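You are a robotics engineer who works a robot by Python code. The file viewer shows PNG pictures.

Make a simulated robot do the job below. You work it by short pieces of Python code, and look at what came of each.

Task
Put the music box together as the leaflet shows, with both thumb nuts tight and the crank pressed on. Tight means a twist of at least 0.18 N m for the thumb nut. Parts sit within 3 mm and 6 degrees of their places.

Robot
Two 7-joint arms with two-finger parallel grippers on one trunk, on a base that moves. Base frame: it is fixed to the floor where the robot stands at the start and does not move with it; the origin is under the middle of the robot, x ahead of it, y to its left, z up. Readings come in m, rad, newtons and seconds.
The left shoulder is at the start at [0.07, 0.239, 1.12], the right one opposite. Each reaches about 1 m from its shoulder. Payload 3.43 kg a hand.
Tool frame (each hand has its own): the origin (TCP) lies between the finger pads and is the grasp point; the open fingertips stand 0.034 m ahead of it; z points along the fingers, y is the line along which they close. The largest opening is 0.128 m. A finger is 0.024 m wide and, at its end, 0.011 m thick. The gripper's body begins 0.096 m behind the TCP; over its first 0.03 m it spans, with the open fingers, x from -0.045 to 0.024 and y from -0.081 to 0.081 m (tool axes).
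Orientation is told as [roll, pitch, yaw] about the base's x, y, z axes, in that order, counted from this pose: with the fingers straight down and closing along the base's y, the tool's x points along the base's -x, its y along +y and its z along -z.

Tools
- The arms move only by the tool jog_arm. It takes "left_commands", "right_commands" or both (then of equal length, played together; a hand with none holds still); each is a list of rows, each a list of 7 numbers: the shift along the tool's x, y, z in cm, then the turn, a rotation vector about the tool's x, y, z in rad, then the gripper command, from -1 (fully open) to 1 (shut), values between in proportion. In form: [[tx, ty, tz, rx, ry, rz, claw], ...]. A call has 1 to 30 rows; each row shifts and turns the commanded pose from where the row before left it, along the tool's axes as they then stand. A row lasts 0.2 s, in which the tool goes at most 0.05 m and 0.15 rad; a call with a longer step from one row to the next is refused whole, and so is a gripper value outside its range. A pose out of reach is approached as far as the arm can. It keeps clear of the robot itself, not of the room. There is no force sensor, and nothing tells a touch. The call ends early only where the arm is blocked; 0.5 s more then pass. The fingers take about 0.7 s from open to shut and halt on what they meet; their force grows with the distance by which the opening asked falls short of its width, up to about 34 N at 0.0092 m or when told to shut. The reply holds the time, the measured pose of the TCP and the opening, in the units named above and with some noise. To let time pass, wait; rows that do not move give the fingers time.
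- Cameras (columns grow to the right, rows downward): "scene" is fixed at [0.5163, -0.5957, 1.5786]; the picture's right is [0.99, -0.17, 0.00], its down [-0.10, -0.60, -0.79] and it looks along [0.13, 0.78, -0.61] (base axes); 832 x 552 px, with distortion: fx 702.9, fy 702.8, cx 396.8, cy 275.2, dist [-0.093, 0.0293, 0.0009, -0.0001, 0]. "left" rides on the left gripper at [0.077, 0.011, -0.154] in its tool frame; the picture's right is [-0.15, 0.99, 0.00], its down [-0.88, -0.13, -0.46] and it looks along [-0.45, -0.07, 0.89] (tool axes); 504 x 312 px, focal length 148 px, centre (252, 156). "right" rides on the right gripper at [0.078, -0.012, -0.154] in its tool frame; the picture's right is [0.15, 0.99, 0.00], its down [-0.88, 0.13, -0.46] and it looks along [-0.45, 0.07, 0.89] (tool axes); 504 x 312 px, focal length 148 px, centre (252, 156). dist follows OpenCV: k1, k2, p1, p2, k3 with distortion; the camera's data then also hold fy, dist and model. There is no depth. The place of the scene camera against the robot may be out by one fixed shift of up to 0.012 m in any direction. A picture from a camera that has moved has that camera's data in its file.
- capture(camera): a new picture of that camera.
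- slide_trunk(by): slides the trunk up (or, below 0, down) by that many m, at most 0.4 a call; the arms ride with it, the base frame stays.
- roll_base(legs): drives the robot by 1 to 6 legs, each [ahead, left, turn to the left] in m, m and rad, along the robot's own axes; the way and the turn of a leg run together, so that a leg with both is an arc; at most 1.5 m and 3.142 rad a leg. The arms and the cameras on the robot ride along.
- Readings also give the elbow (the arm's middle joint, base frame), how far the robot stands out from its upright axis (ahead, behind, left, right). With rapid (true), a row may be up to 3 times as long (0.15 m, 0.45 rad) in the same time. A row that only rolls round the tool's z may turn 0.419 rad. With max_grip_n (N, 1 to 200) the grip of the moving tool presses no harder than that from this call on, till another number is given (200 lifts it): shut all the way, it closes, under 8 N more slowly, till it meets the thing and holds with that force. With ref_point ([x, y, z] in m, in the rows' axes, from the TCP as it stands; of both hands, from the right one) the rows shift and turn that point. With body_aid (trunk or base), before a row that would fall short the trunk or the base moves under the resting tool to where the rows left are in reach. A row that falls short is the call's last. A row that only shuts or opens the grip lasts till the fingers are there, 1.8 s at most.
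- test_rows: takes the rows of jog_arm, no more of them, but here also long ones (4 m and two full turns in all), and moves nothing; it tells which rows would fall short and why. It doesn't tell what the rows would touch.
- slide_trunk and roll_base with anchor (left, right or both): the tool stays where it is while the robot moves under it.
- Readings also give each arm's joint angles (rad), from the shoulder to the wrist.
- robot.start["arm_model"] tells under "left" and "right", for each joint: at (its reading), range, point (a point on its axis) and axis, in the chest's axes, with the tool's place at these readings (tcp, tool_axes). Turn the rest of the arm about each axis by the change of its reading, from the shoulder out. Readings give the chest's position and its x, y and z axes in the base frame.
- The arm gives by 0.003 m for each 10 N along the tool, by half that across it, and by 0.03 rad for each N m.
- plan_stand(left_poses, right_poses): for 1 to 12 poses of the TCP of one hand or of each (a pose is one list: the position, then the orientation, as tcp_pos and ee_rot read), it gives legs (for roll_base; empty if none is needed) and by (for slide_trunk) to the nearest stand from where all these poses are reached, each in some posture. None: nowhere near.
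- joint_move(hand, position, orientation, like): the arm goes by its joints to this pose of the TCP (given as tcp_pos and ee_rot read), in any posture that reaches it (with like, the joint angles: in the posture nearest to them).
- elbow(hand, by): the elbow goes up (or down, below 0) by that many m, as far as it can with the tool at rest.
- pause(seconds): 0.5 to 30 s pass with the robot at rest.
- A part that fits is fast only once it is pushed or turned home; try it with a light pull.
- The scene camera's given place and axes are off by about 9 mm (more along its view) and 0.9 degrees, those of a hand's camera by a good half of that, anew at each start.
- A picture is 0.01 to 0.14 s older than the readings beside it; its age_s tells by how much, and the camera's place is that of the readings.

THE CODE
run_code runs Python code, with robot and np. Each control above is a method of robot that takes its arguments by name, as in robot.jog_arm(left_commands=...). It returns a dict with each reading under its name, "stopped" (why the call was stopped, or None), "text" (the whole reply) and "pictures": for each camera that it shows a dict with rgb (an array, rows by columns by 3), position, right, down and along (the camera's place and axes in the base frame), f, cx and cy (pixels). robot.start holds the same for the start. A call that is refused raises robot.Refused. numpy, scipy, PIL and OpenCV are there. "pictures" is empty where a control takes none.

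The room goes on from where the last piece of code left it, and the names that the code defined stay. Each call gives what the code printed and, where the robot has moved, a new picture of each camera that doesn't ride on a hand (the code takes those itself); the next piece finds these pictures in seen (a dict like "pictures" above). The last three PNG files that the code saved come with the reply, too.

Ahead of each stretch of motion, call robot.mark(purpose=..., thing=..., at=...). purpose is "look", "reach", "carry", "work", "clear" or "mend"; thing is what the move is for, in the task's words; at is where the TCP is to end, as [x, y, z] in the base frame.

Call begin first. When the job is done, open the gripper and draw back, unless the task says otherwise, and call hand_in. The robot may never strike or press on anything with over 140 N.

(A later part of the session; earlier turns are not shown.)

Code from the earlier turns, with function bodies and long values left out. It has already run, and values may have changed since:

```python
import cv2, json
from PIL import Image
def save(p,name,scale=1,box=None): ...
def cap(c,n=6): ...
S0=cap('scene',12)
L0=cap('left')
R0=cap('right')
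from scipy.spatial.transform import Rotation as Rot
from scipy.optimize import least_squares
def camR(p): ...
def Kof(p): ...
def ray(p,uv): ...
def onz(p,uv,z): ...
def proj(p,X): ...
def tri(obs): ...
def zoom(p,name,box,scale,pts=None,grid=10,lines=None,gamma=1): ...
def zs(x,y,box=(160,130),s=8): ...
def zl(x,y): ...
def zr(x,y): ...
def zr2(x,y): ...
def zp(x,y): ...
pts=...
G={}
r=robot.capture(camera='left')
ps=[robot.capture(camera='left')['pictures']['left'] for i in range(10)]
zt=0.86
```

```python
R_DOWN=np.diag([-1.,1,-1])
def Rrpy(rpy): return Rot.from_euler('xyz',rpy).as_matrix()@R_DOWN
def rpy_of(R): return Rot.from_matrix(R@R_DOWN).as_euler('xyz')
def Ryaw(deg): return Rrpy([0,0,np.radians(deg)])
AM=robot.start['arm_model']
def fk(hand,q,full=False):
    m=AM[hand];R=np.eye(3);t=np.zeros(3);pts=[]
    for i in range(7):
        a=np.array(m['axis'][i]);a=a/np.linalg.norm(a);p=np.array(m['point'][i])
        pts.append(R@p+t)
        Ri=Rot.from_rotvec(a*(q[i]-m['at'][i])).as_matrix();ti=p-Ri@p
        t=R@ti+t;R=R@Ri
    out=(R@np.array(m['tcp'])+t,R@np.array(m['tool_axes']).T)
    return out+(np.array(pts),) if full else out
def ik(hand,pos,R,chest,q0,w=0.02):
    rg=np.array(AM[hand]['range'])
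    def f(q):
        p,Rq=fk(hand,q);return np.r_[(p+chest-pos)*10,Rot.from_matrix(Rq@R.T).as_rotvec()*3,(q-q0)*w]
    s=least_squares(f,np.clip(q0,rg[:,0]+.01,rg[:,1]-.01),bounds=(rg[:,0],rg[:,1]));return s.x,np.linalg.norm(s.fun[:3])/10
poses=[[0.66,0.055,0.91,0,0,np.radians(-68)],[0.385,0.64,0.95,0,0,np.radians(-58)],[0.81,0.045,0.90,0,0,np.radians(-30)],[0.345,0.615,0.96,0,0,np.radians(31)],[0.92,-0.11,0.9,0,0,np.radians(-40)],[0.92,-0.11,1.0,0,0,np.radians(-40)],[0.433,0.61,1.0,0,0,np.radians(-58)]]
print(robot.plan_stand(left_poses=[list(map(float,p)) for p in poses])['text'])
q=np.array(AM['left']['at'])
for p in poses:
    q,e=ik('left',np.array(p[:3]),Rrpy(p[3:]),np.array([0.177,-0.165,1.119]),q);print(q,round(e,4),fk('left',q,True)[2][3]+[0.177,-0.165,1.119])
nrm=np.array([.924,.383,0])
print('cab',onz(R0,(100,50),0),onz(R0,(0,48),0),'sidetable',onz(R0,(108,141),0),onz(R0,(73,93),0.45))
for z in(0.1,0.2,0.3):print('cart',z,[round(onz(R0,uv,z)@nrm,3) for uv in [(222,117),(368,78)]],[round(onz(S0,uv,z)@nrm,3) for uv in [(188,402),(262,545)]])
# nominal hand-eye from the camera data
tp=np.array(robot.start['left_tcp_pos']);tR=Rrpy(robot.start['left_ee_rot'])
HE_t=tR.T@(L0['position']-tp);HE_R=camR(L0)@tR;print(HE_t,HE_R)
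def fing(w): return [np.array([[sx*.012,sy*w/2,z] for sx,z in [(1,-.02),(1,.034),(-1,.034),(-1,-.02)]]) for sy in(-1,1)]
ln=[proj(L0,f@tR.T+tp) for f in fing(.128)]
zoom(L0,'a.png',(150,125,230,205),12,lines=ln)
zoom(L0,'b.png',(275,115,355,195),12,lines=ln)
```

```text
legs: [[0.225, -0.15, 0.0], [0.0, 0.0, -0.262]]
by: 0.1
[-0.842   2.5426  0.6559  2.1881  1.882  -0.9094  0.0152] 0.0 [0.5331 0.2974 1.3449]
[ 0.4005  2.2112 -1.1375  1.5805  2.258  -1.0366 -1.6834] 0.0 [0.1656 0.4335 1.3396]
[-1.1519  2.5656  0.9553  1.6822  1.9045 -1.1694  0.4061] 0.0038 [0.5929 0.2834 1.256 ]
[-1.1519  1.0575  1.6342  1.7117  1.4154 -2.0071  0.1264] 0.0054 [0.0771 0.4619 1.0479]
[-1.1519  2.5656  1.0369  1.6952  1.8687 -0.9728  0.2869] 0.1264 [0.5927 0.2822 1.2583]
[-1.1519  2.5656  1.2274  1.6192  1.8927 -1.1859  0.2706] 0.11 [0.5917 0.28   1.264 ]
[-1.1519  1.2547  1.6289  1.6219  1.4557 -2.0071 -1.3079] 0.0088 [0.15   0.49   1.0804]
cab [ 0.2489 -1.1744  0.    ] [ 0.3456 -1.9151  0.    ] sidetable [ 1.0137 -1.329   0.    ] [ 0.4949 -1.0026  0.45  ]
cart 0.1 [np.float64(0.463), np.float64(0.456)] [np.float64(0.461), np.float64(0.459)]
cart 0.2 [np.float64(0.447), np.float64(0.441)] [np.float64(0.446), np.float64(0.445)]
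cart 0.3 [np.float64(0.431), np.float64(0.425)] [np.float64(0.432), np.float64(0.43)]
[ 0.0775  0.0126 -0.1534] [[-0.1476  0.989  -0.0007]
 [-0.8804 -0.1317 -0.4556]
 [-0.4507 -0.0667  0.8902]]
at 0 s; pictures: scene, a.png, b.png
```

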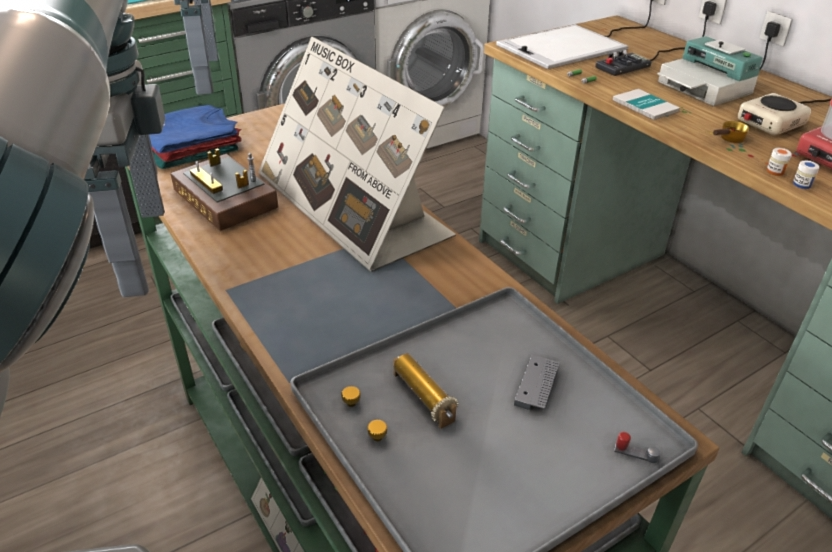

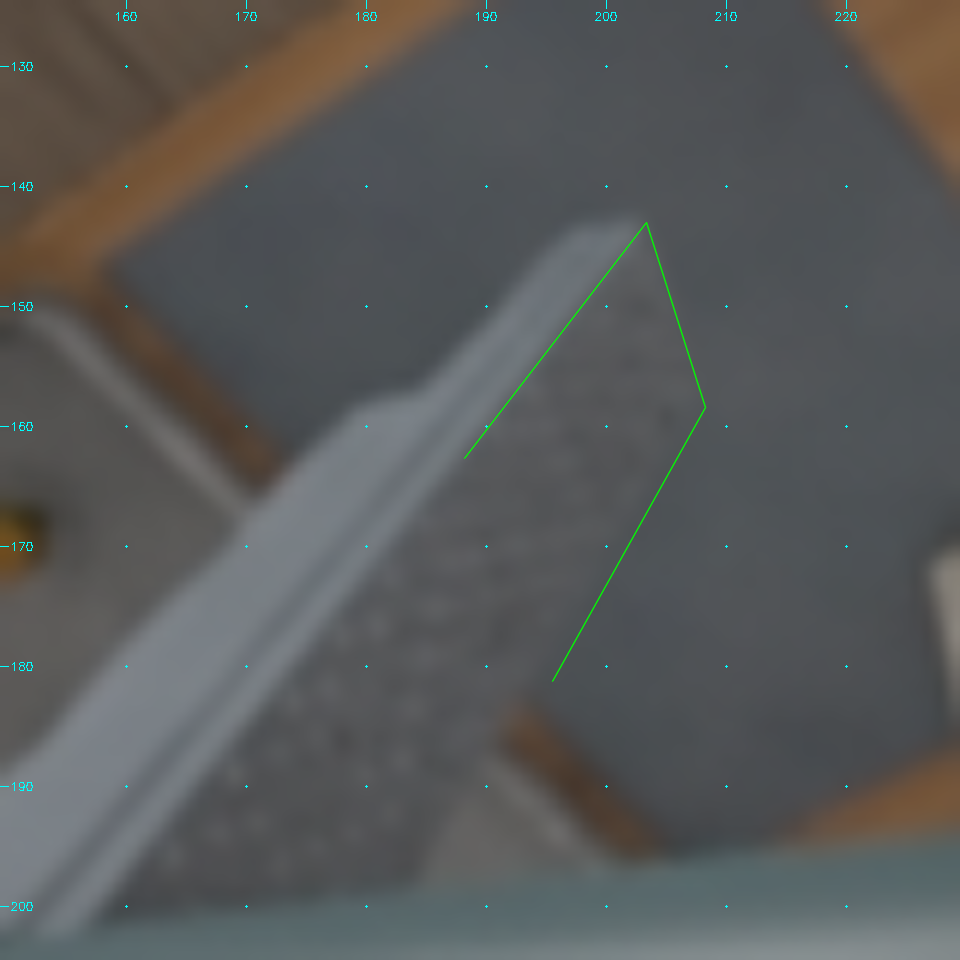

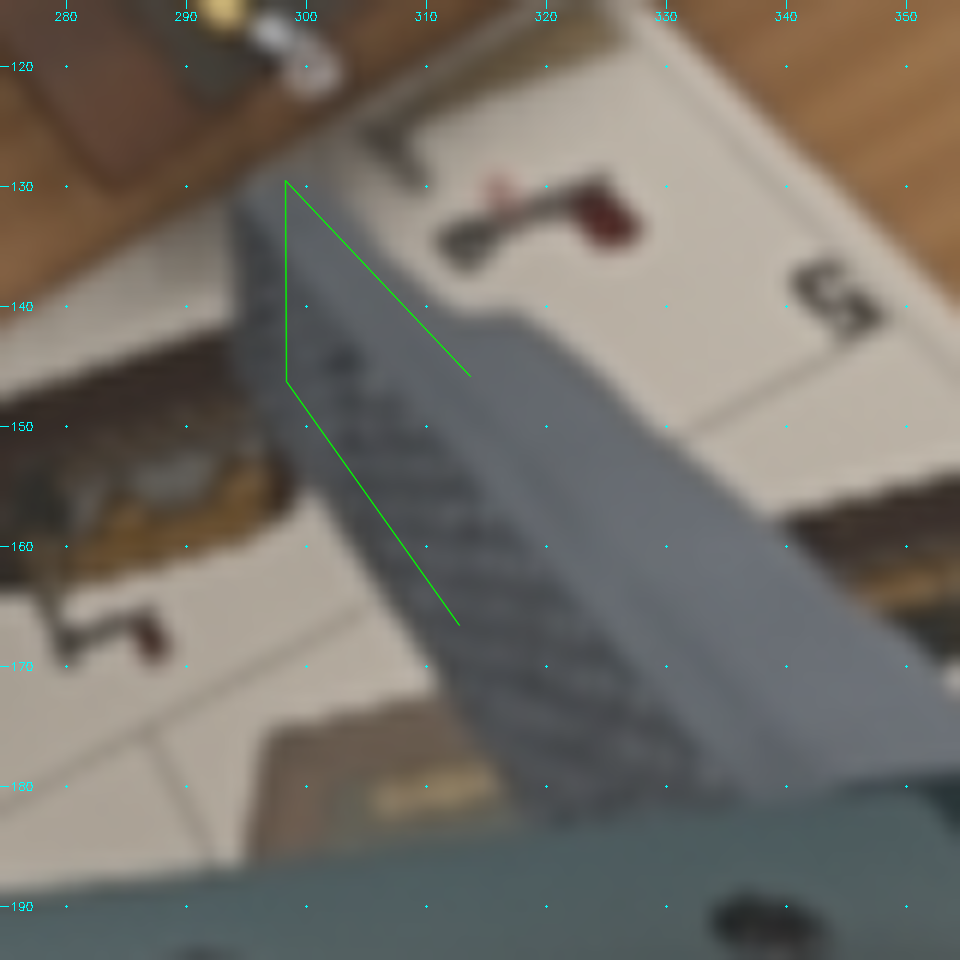

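```python
KEY=dict(cyl=([0.66,0.055,0.91],-68),cylB=([0.385,0.64,0.95],-58),comb=([0.81,0.045,0.90],-30),combB=([0.345,0.615,0.96],31),nut=([0.59,0.0,0.9],0),nutB=([0.33,0.64,0.97],31),crank=([0.92,-0.11,0.9],-40),crankB=([0.433,0.61,1.0],-58))
def Rz(d): return Rot.from_euler('z',d,degrees=True).as_matrix()
def rows_to(p0,R0_,p1,R1,g=-1):
    d=R0_.T@(np.array(p1)-p0)*100; rv=Rot.from_matrix(R0_.T@R1).as_rotvec()
    return [float(x) for x in np.r_[d,rv,g]]
def test_seq(hand,stand,names,dz=0,yo=0):
    p=np.array(robot.start[hand+'_tcp_pos']);R=Rrpy(robot.start[hand+'_ee_rot']);rows=[]
    for n in names:
        P_,y=KEY[n];pp=Rz(-stand[2])@(np.array(P_)-[stand[0],stand[1],dz]);RR=Ryaw(y-stand[2]+yo)
        rows.append(rows_to(p,R,pp,RR));p,R=pp,RR
    return robot.test_rows(**{hand+'_commands':rows})['text']
for st in [(0.177,-0.165,0),(0.15,-0.1,-20),(0.14,-0.08,-35)]:
    print('left',st,test_seq('left',st,['cyl','cylB','comb','combB','crank']))
for st in [(0.03,0.19,22),(0.03,0.19,40),(0.05,0.14,45)]:
    print('right',st,test_seq('right',st,['cyl','cylB','comb','combB','crank']))
```

```text
left (0.177, -0.165, 0) left hand would fall short: row 3, 4, 5 (row 3: joint 1, 2 at its end (1 is at the shoulder); short by 0.004 m and 0.0 rad; another posture of the arm reaches the last pose; with body_aid the robot looks for a place from which the rows are in reach)
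left (0.15, -0.1, -20) every row is in reach
left (0.14, -0.08, -35) left hand would fall short: row 2, 3, 4, 5 (row 2: joint 4 at its end (1 is at the shoulder); short by 0.611 m and 0.157 rad; another posture of the arm reaches the last pose; with body_aid the robot looks for a place from which the rows are in reach)
right (0.03, 0.19, 22) every row is in reach
right (0.03, 0.19, 40) every row is in reach
right (0.05, 0.14, 45) every row is in reach
at 0 s; pictures: scene
```

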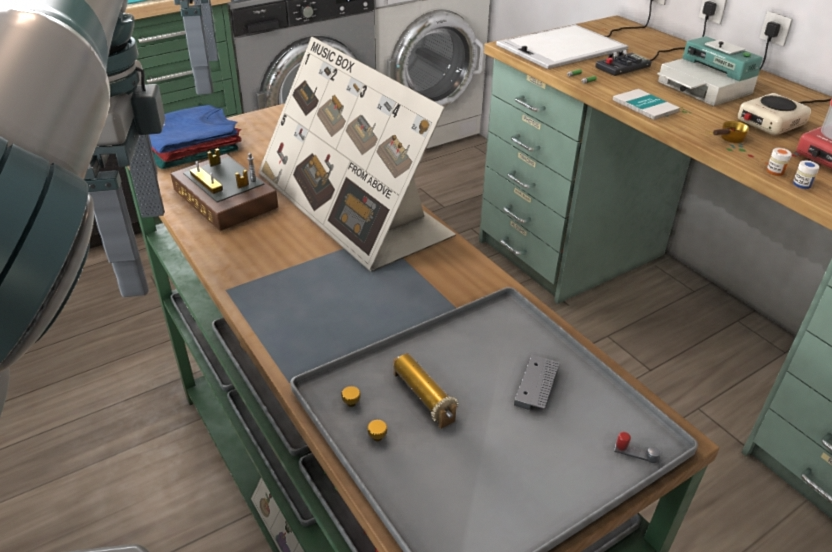

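```python
rgL=np.array(AM['left']['range'])
def best_margin(pos,R,q0):
    def f(q):
        p,Rq=fk('left',q)
        m=np.minimum(q-rgL[:,0],rgL[:,1]-q)[:6]
        return np.r_[(p-pos)*100,Rot.from_matrix(Rq@R.T).as_rotvec()*30,np.exp(-m*5)]
    lo=rgL[:,0].copy();lo[1]=1.6
    s=least_squares(f,np.clip(q0,lo+.01,rgL[:,1]-.01),bounds=(lo,rgL[:,1]),max_nfev=40);q=s.x
    return q,np.linalg.norm(s.fun[:3])/100,np.minimum(q-rgL[:,0],rgL[:,1]-q)[:6].min()
import time;t0=time.time()
seed=dict(crank=np.array([-1,2.45,0.9,1,1.9,-1.2,0.3]),cylB=np.array([0.4,2.2,-1.1,1.5,2.2,-1,-1.6]),nutB=np.array([0.4,2.2,-1.1,1.5,2.2,-1,0]),nut=np.array([-.84,2.4,.65,2.1,1.9,-.9,0]))
for h in(-18,-25):
  for t in(0.08,0.15):
    for dz in(0,-0.1):
        o=0.10*nrm+t*np.array([.383,-.924,0])+[0,0,1.119+dz]
        out=[]
        for n in seed:
            P_,y=KEY[n];q,e,m=best_margin(Rz(-h)@(np.array(P_)-o),Ryaw(y-h),seed[n]);out.append((n,round(float(e),3),round(float(m),2)))
            if n=='nutB':qq=q
        print(h,t,dz,o,out,qq)
print(time.time()-t0)
```

```text
-18 0.08 0 [ 0.123  -0.0356  1.119 ] [('crank', 0.088, 0.0), ('cylB', 0.0, 0.12), ('nutB', 0.001, 0.02), ('nut', 0.001, 0.07)] [ 1.5921  2.5412 -1.3233  1.9685  1.6569 -1.8211  0.291 ]
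-18 0.08 -0.1 [ 0.123  -0.0356  1.019 ] [('crank', 0.074, 0.0), ('cylB', 0.0, 0.12), ('nutB', 0.001, 0.03), ('nut', 0.0, 0.14)] [ 1.3871  2.5332 -1.0905  1.874   1.8373 -1.8796  0.2737]
-18 0.15 0 [ 0.1499 -0.1003  1.119 ] [('crank', 0.044, 0.0), ('cylB', 0.0, 0.12), ('nutB', 0.001, 0.03), ('nut', 0.001, 0.03)] [ 1.5746  2.5346 -1.3361  1.7527  1.6109 -1.8086  0.0775]
-18 0.15 -0.1 [ 0.1499 -0.1003  1.019 ] [('crank', 0.031, 0.0), ('cylB', 0.0, 0.12), ('nutB', 0.001, 0.04), ('nut', 0.001, 0.09)] [ 1.3612  2.5293 -1.1377  1.6595  1.7767 -1.8641  0.0528]
-25 0.08 0 [ 0.123  -0.0356  1.119 ] [('crank', 0.041, 0.0), ('cylB', 0.002, 0.0), ('nutB', 0.02, 0.0), ('nut', 0.001, 0.09)] [ 0.3329  2.5656 -1.92    1.8643  2.8623 -0.6809 -0.6633]
-25 0.08 -0.1 [ 0.123  -0.0356  1.019 ] [('crank', 0.028, 0.0), ('cylB', 0.001, 0.0), ('nutB', 0.032, 0.0), ('nut', 0.0, 0.15)] [ 1.4806  2.5656 -1.0889  1.757   1.7433 -2.0071  0.2243]
-25 0.15 0 [ 0.1499 -0.1003  1.119 ] [('crank', 0.002, 0.0), ('cylB', 0.001, 0.04), ('nutB', 0.004, 0.0), ('nut', 0.011, 0.0)] [ 0.4716  2.5656 -1.9976  1.6798  2.8221 -0.7934 -0.7272]
-25 0.15 -0.1 [ 0.1499 -0.1003  1.019 ] [('crank', 0.001, 0.03), ('cylB', 0.001, 0.01), ('nutB', 0.023, 0.0), ('nut', 0.001, 0.02)] [ 1.4726  2.5656 -1.1067  1.5236  1.6443 -2.0071 -0.0291]
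1.9951808452606201
at 0 s; pictures: none, as the robot has not moved
```

```python
rgR=np.array(AM['right']['range'])
def best_marginR(pos,R,q0):
    def f(q):
        p,Rq=fk('right',q)
        m=np.minimum(q-rgR[:,0],rgR[:,1]-q)[:6]
        return np.r_[(p-pos)*100,Rot.from_matrix(Rq@R.T).as_rotvec()*30,np.exp(-m*5)]
    s=least_squares(f,q0,bounds=(rgR[:,0],rgR[:,1]),max_nfev=60);q=s.x
    return q,np.linalg.norm(s.fun[:3])/100,np.minimum(q-rgR[:,0],rgR[:,1]-q)[:6].min()
q0=np.array(AM['right']['at'])
for h in(25,35,45):
  for t in(-0.12,-0.18):
        o=0.10*nrm+t*np.array([.383,-.924,0])+[0,0,1.119]
        out=[]
        for n in ['crank','cylB','nutB','nut']:
            P_,y=KEY[n];q,e,m=best_marginR(Rz(-h)@(np.array(P_)-o),Ryaw(y-h),q0);out.append((n,round(float(e),3),round(float(m),2)))
            if n=='nutB':qq=q
            if n=='cylB':qc=q
        print(h,t,o,out,'\n   ',qq,qc,Rz(h)@fk('right',qq,True)[2][3]+o)
print(robot.plan_stand(right_poses=[list(map(float,p)) for p in poses])['text'])
```

```text
25 -0.12 [0.0464 0.1492 1.119 ] [('crank', 0.0, 0.53), ('cylB', 0.009, 0.0), ('nutB', 0.02, 0.0), ('nut', 0.0, 0.22)] 
    [ 1.7814 -0.4014 -1.5715  1.1987 -1.3621  1.5146 -1.6466] [ 1.7166 -0.4014 -1.5733  1.065  -1.4244  1.5621 -0.2256] [0.4638 0.2953 1.2003]
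25 -0.18 [0.0235 0.2046 1.119 ] [('crank', 0.0, 0.51), ('cylB', 0.0, 0.13), ('nutB', 0.001, 0.08), ('nut', 0.0, 0.29)] 
    [ 1.8025 -0.3243 -1.5936  1.319  -1.3312  1.5325 -1.61  ] [ 1.7467 -0.275  -1.6114  1.257  -1.3799  1.5402 -0.1673] [0.4645 0.3287 1.2106]
35 -0.12 [0.0464 0.1492 1.119 ] [('crank', 0.0, 0.5), ('cylB', 0.0, 0.19), ('nutB', 0.0, 0.13), ('nut', 0.0, 0.12)] 
    [ 1.7909 -0.271  -1.614   1.2467 -1.3346  1.5433 -1.5619] [ 1.7499 -0.2119 -1.642   1.2063 -1.3659  1.534  -0.1103] [0.4791 0.3358 1.2073]
35 -0.18 [0.0235 0.2046 1.119 ] [('crank', 0.0, 0.49), ('cylB', 0.0, 0.34), ('nutB', 0.0, 0.28), ('nut', 0.0, 0.2)] 
    [ 1.8391 -0.1254 -1.6614  1.4835 -1.2908  1.4751 -1.4887] [ 1.8076 -0.0648 -1.7072  1.4386 -1.3123  1.4572 -0.0463] [0.5006 0.3488 1.2291]
45 -0.12 [0.0464 0.1492 1.119 ] [('crank', 0.0, 0.41), ('cylB', 0.0, 0.41), ('nutB', 0.0, 0.34), ('nut', 0.001, 0.05)] 
    [ 1.8511 -0.0609 -1.7134  1.4295 -1.2669  1.4595 -1.4443] [ 1.8286  0.0062 -1.7661  1.4031 -1.2792  1.4314  0.0068] [0.5133 0.3571 1.2337]
45 -0.18 [0.0235 0.2046 1.119 ] [('crank', 0.0, 0.42), ('cylB', 0.0, 0.54), ('nutB', 0.0, 0.47), ('nut', 0.0, 0.14)] 
    [ 1.9137  0.0689 -1.771   1.6458 -1.2339  1.382  -1.3876] [ 1.8853  0.1385 -1.8212  1.6119 -1.2587  1.3646  0.0572] [0.5273 0.3704 1.2586]
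legs: [[0.075, 0.075, 0.0], [0.0, 0.0, 1.047]]
by: 0.0
at 0 s; pictures: scene
```

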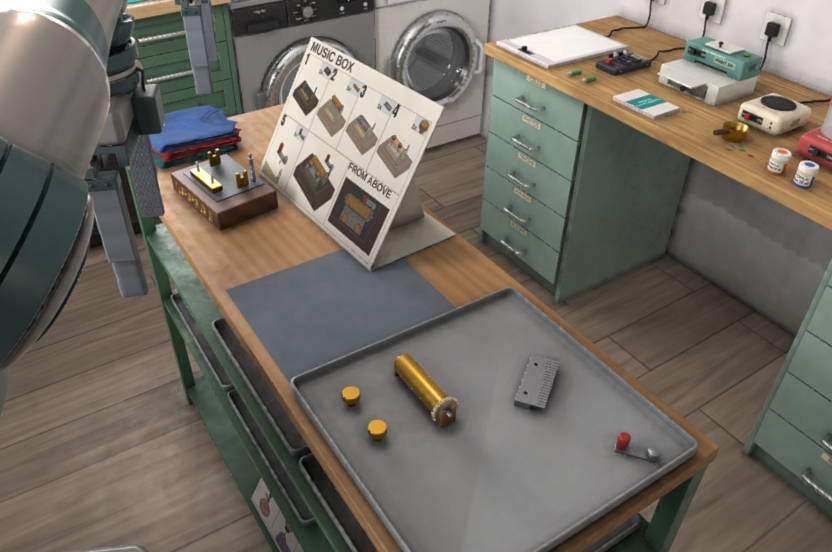

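```python
def segdist(a,b,c,d):
    s=np.linspace(0,1,60)[:,None];A=a+s*(b-a);B=c+np.linspace(0,1,200)[:,None]*(d-c)
    return np.min(np.linalg.norm(A[:,None]-B[None],axis=2))
st=(0.0235,0.2046,35)
for dz in(0,0.08,0.14,0.2):
    o=np.array([st[0],st[1],1.119+dz]);out=[]
    for n in ['crank','cylB','nutB','nut']:
        P_,y=KEY[n];q,e,m=best_marginR(Rz(-35)@(np.array(P_)-o),Ryaw(y-35),q0)
        J=fk('right',q,True)[2]@Rz(35).T+o
        out.append((n,round(float(m),2),[round(float(segdist(J[1],J[3],S0['position'],np.array(T))),3) for T in([0.33,0.64,0.94],[0.433,0.61,0.96])] if n[-1]=='B' else ''))
    print(dz,out)
    print(test_seq('right',st,['cyl','cylB','comb','combB','nut'],dz=dz),'|',test_seq('right',st,['nut','nutB','crank','crankB'],dz=dz))
```

```text
0 [('crank', 0.49, ''), ('cylB', 0.34, [0.012, 0.046]), ('nutB', 0.28, [0.027, 0.066]), ('nut', 0.2, '')]
every row is in reach | every row is in reach
0.08 [('crank', 0.62, ''), ('cylB', 0.34, [0.043, 0.068]), ('nutB', 0.28, [0.056, 0.085]), ('nut', 0.21, '')]
every row is in reach | right hand would fall short: row 1 (row 1: joint 4 at its end (1 is at the shoulder); short by 0.303 m and 0.297 rad; another posture of the arm reaches the last pose; with body_aid the robot looks for a place from which the rows are in reach)
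0.14 [('crank', 0.7, ''), ('cylB', 0.34, [0.07, 0.087]), ('nutB', 0.28, [0.081, 0.102]), ('nut', 0.26, '')]
every row is in reach | right hand would fall short: row 1 (row 1: joint 4 at its end (1 is at the shoulder); short by 0.368 m and 0.332 rad; another posture of the arm reaches the last pose; with body_aid the robot looks for a place from which the rows are in reach)
0.2 [('crank', 0.65, ''), ('cylB', 0.33, [0.098, 0.106]), ('nutB', 0.28, [0.107, 0.119]), ('nut', 0.33, '')]
every row is in reach | right hand would fall short: row 1, 2 (row 1: joint 4 at its end (1 is at the shoulder); short by 0.415 m and 0.367 rad; another posture of the arm reaches the last pose; with body_aid the robot looks for a place from which the rows are in reach)
at 0 s; pictures: scene
```

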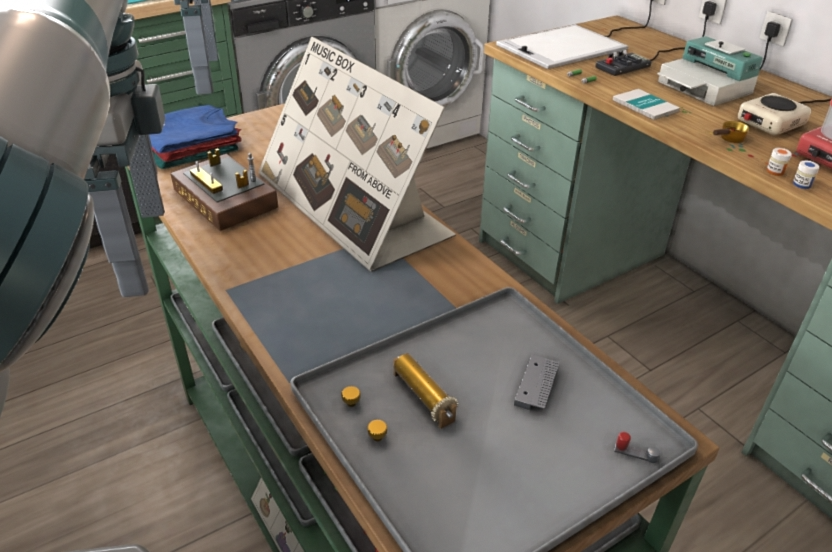

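```python
VIEWS={}
LAST=dict(robot.start)
def snap(name,hands=('right',),n=6,scene=True):
    v=dict(read={k:LAST[k] for k in LAST if k not in('pictures','text','arm_model')})
    for h in hands: v[h]=cap(h,n)
    if scene: v['scene']=cap('scene',n)
    VIEWS[name]=v;return v
VIEWS['start']=dict(read=dict(LAST),left=L0,right=R0,scene=S0)
robot.mark(purpose='reach',thing='music box cylinder',at=[0.66,0.055,0.92])
LAST=robot.roll_base(legs=[[0.088,0.1887,0.611]]);print(LAST['text'])
v=snap('stand',('left','right'))
if LAST['stopped'] is None:
    LAST=robot.slide_trunk(by=0.2);print(LAST['text'])
    v2=snap('up',('left','right'))
save(v['right'],'r.png',2);save(v['left'],'l.png',2)
```

```text
clock: 2.8
left_tcp_pos: [0.0691, 0.8277, 1.2018]
left_ee_rot: [-0.002, 0.002, 0.621]
left_grip_width: 0.1282
left_joint angles: [0.093, 2.178, 0.274, 1.864, 2.264, -1.703, 0.401]
left_elbow: [-0.2516, 0.728, 1.3725]
right_tcp_pos: [0.3185, 0.4178, 1.2033]
right_ee_rot: [-0.002, 0.002, 0.621]
right_grip_width: 0.1279
right_joint angles: [2.344, 0.298, -1.492, 1.93, -0.771, 1.581, -1.477]
right_elbow: [0.5198, 0.149, 1.4121]
trunk travel left (down, up): [-0.6, 0.34]
robot x, y, heading: [0.0289, 0.2055, 0.621]
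stands out: [0.45, 0.299, 0.673, 0.393]
chest position: [0.0267, 0.2079, 1.1198]
chest axes: [[0.8137, 0.5812, -0.0025], [-0.5812, 0.8137, -0.0011], [0.0014, 0.0024, 1.0]]
clock: 5.9
left_tcp_pos: [0.0684, 0.8284, 1.4]
left_ee_rot: [-0.002, 0.002, 0.621]
left_grip_width: 0.1282
left_joint angles: [0.093, 2.178, 0.276, 1.866, 2.265, -1.703, 0.401]
left_elbow: [-0.2491, 0.7261, 1.571]
right_tcp_pos: [0.3178, 0.4203, 1.4027]
right_ee_rot: [-0.002, 0.002, 0.621]
right_grip_width: 0.1279
right_joint angles: [2.344, 0.298, -1.492, 1.932, -0.771, 1.58, -1.475]
right_elbow: [0.5223, 0.148, 1.6133]
trunk travel left (down, up): [-0.8, 0.14]
robot x, y, heading: [0.0289, 0.2054, 0.621]
stands out: [0.451, 0.299, 0.674, 0.392]
chest position: [0.0284, 0.2081, 1.3189]
chest axes: [[0.8137, 0.5813, -0.0027], [-0.5813, 0.8137, -0.0017], [0.0012, 0.0029, 1.0]]
at 6 s; pictures: scene, r.png, l.png
```

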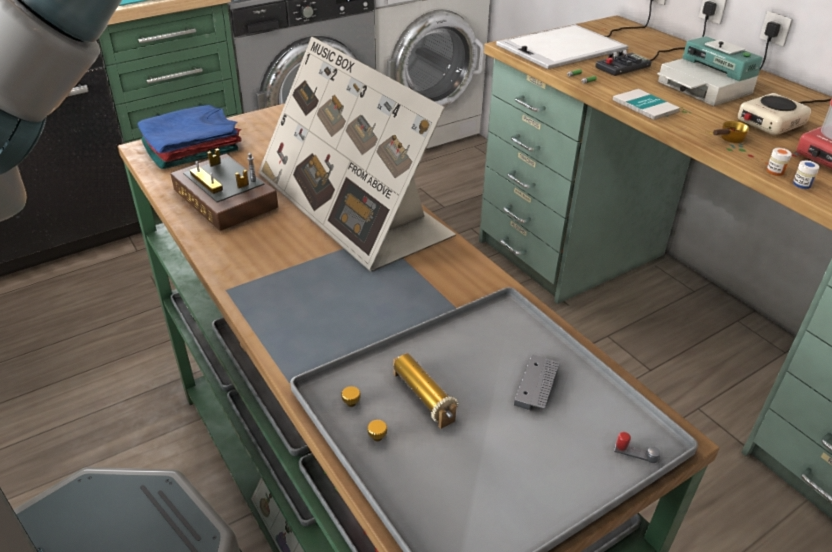

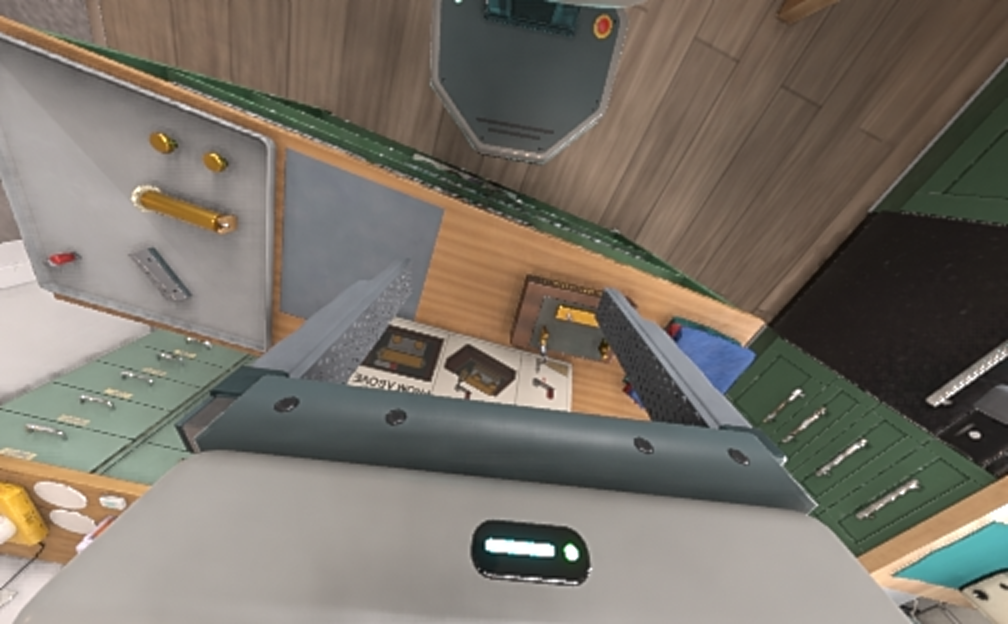

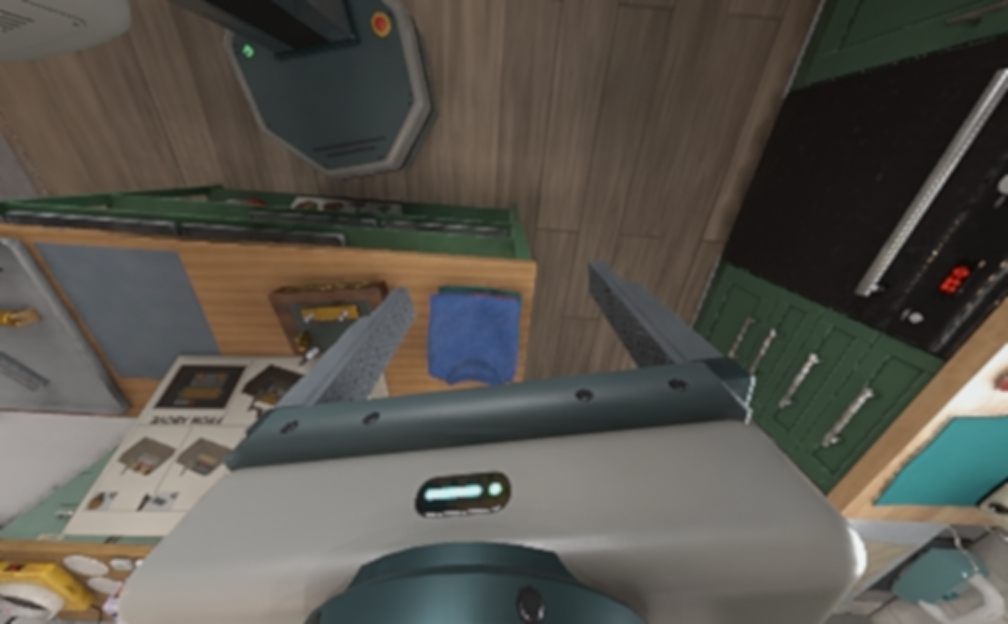

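```python
for n,v in VIEWS.items():
    for h in('right','left'):
        tp=np.array(v['read'][h+'_tcp_pos']);tR=Rrpy(v['read'][h+'_ee_rot']);p=v[h]
        print(n,h,p['position'],tR.T@(p['position']-tp),(camR(p)@tR)[2],(camR(p)@tR)[0], p['along'])
print(robot.capture(camera='right')['pictures']['right']['position'].tolist())
zoom(VIEWS['stand']['right'],'a.png',(15,55,135,160),9)
zoom(VIEWS['stand']['right'],'b.png',(245,125,325,200),12)
zoom(VIEWS['up']['scene'],'c.png',(165,140,285,235),10)
```

```text
start right [ 0.2844 -0.007   1.3582] [ 0.0787 -0.0127 -0.1538] [-0.4515  0.0668  0.8898] [0.147  0.9891 0.0003] [ 0.4497  0.0655 -0.8907]
start left [0.3187 0.4942 1.3544] [ 0.0775  0.0126 -0.1534] [-0.4507 -0.0667  0.8902] [-0.1476  0.989  -0.0007] [ 0.4509 -0.0667 -0.8901]
stand right [0.2622 0.3656 1.3588] [ 0.0765 -0.01   -0.1553] [-0.4501  0.0658  0.8906] [ 0.1443  0.9895 -0.0001] [ 0.3274  0.3129 -0.8916]
stand left [-0.0012  0.7911  1.3548] [ 0.0788  0.0108 -0.1529] [-0.4524 -0.0646  0.8895] [-0.1442  0.9895 -0.0015] [ 0.4051  0.2082 -0.8903]
up right [0.2611 0.367  1.5564] [ 0.0774 -0.0107 -0.1535] [-0.4506  0.067   0.8902] [ 0.1451  0.9894 -0.001 ] [ 0.3271  0.3142 -0.8912]
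up left [-0.0007  0.7926  1.5544] [ 0.0773  0.0108 -0.1543] [-0.4506 -0.0675  0.8901] [-0.1466  0.9892  0.0008] [ 0.4054  0.2049 -0.8909]
[0.2611, 0.367, 1.5564]
at 6 s; pictures: a.png, b.png, c.png
```

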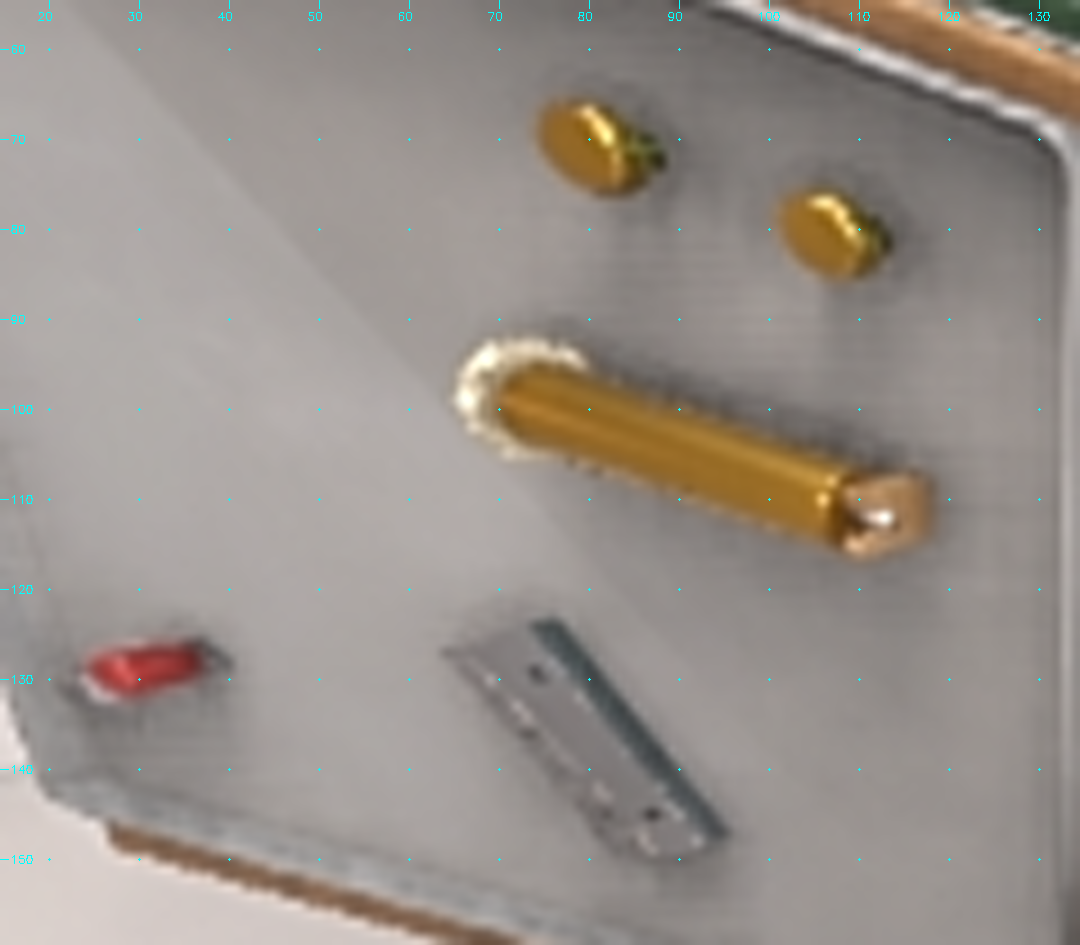

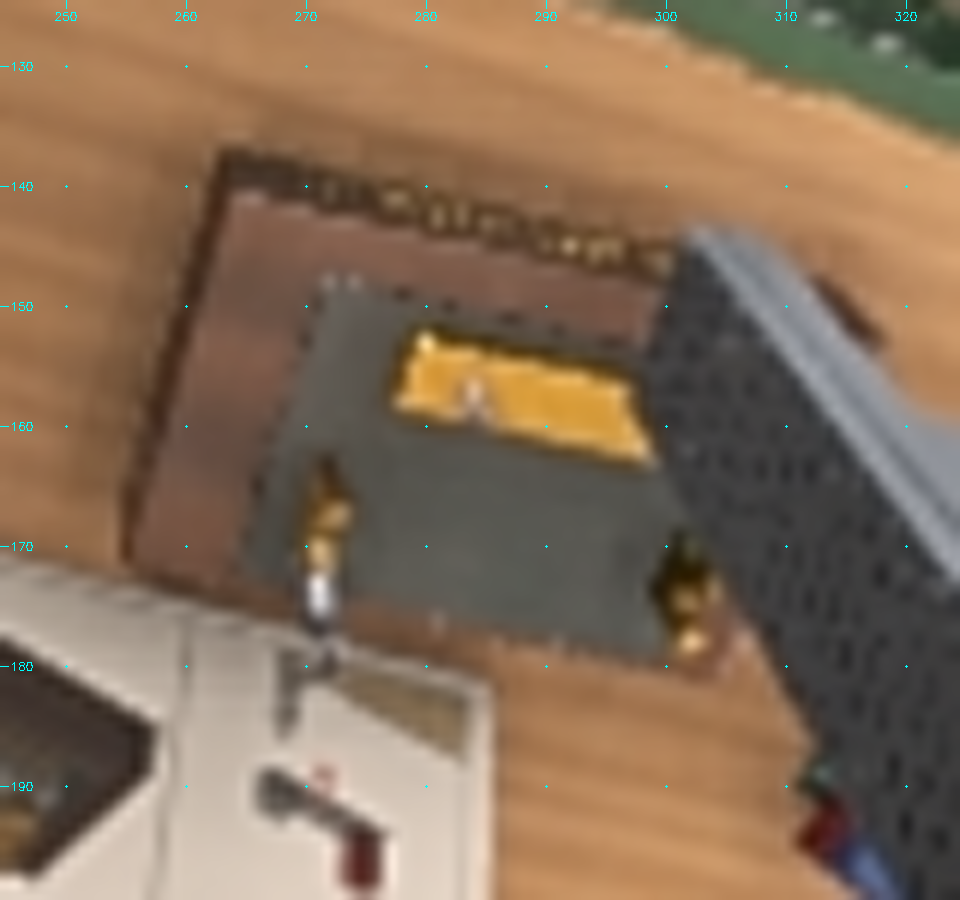

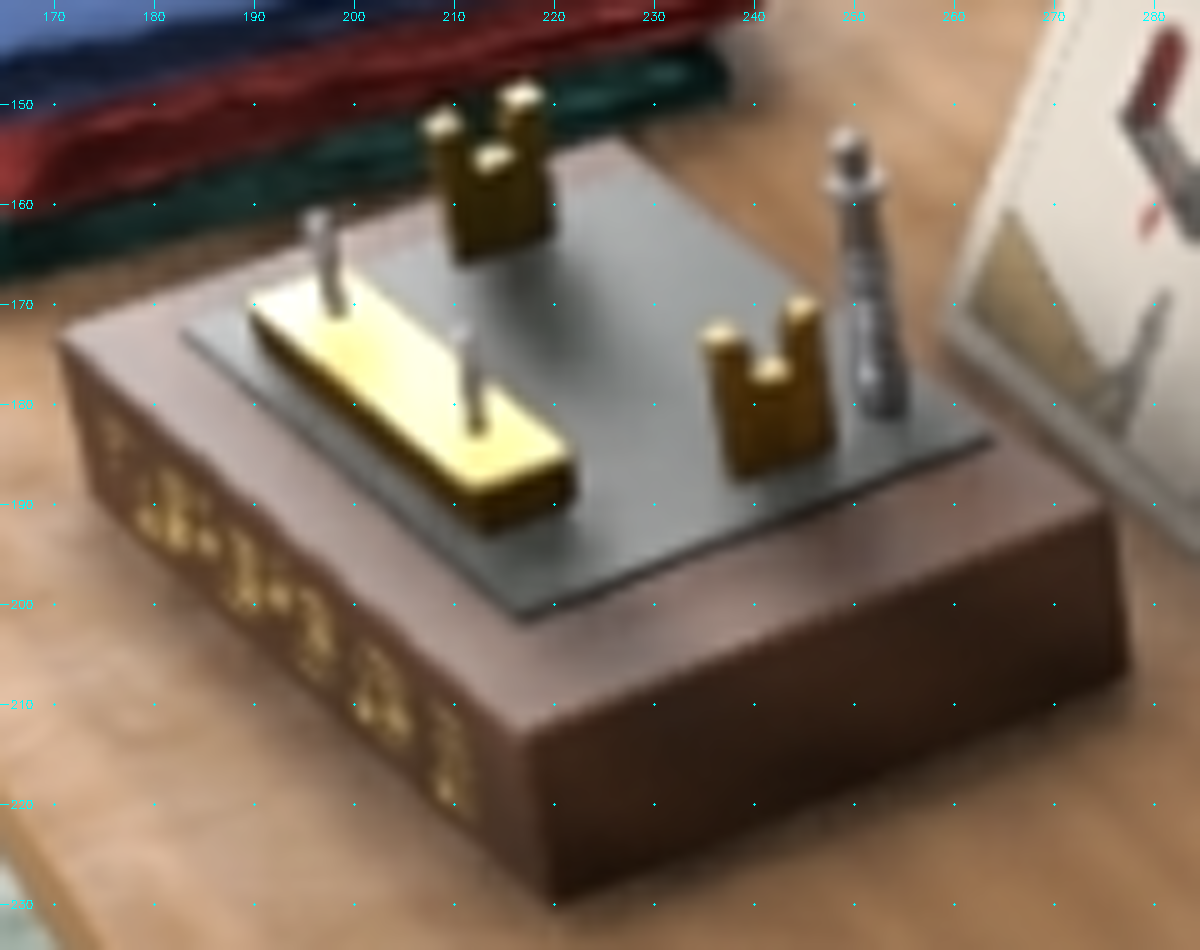

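```python
def nominal_he(h):
    ts=[];Rs=[]
    for n,v in VIEWS.items():
        if h in v:
            tp=np.array(v['read'][h+'_tcp_pos']);tR=Rrpy(v['read'][h+'_ee_rot']);p=v[h]
            ts.append(tR.T@(p['position']-tp));Rs.append(camR(p)@tR)
    return np.mean(ts,0),Rot.from_matrix(Rs).mean().as_matrix()
HE0={h:nominal_he(h) for h in('left','right')};print(HE0)
def toolcam(he):
    t,R=he;return dict(position=t,right=R[0],down=R[1],along=R[2],f=147.9,cx=252.,cy=156.)
ln=[proj(toolcam(HE0['right']),f) for f in fing(.128)]
zoom(R0,'a.png',(150,115,230,195),12,lines=ln)
zoom(R0,'b.png',(285,130,365,210),12,lines=ln)
zoom(VIEWS['up']['right'],'c.png',(50,70,330,200),5)
```

```text
{'left': (array([ 0.0779,  0.0114, -0.1535]), array([[-0.1461,  0.9893, -0.0004],
       [-0.8804, -0.1302, -0.4561],
       [-0.4513, -0.0662,  0.8899]])), 'right': (array([ 0.0775, -0.0111, -0.1542]), array([[ 0.1455,  0.9894, -0.0003],
       [-0.8807,  0.1294, -0.4556],
       [-0.4507,  0.0665,  0.8902]]))}
at 6 s; pictures: a.png, b.png, c.png
```

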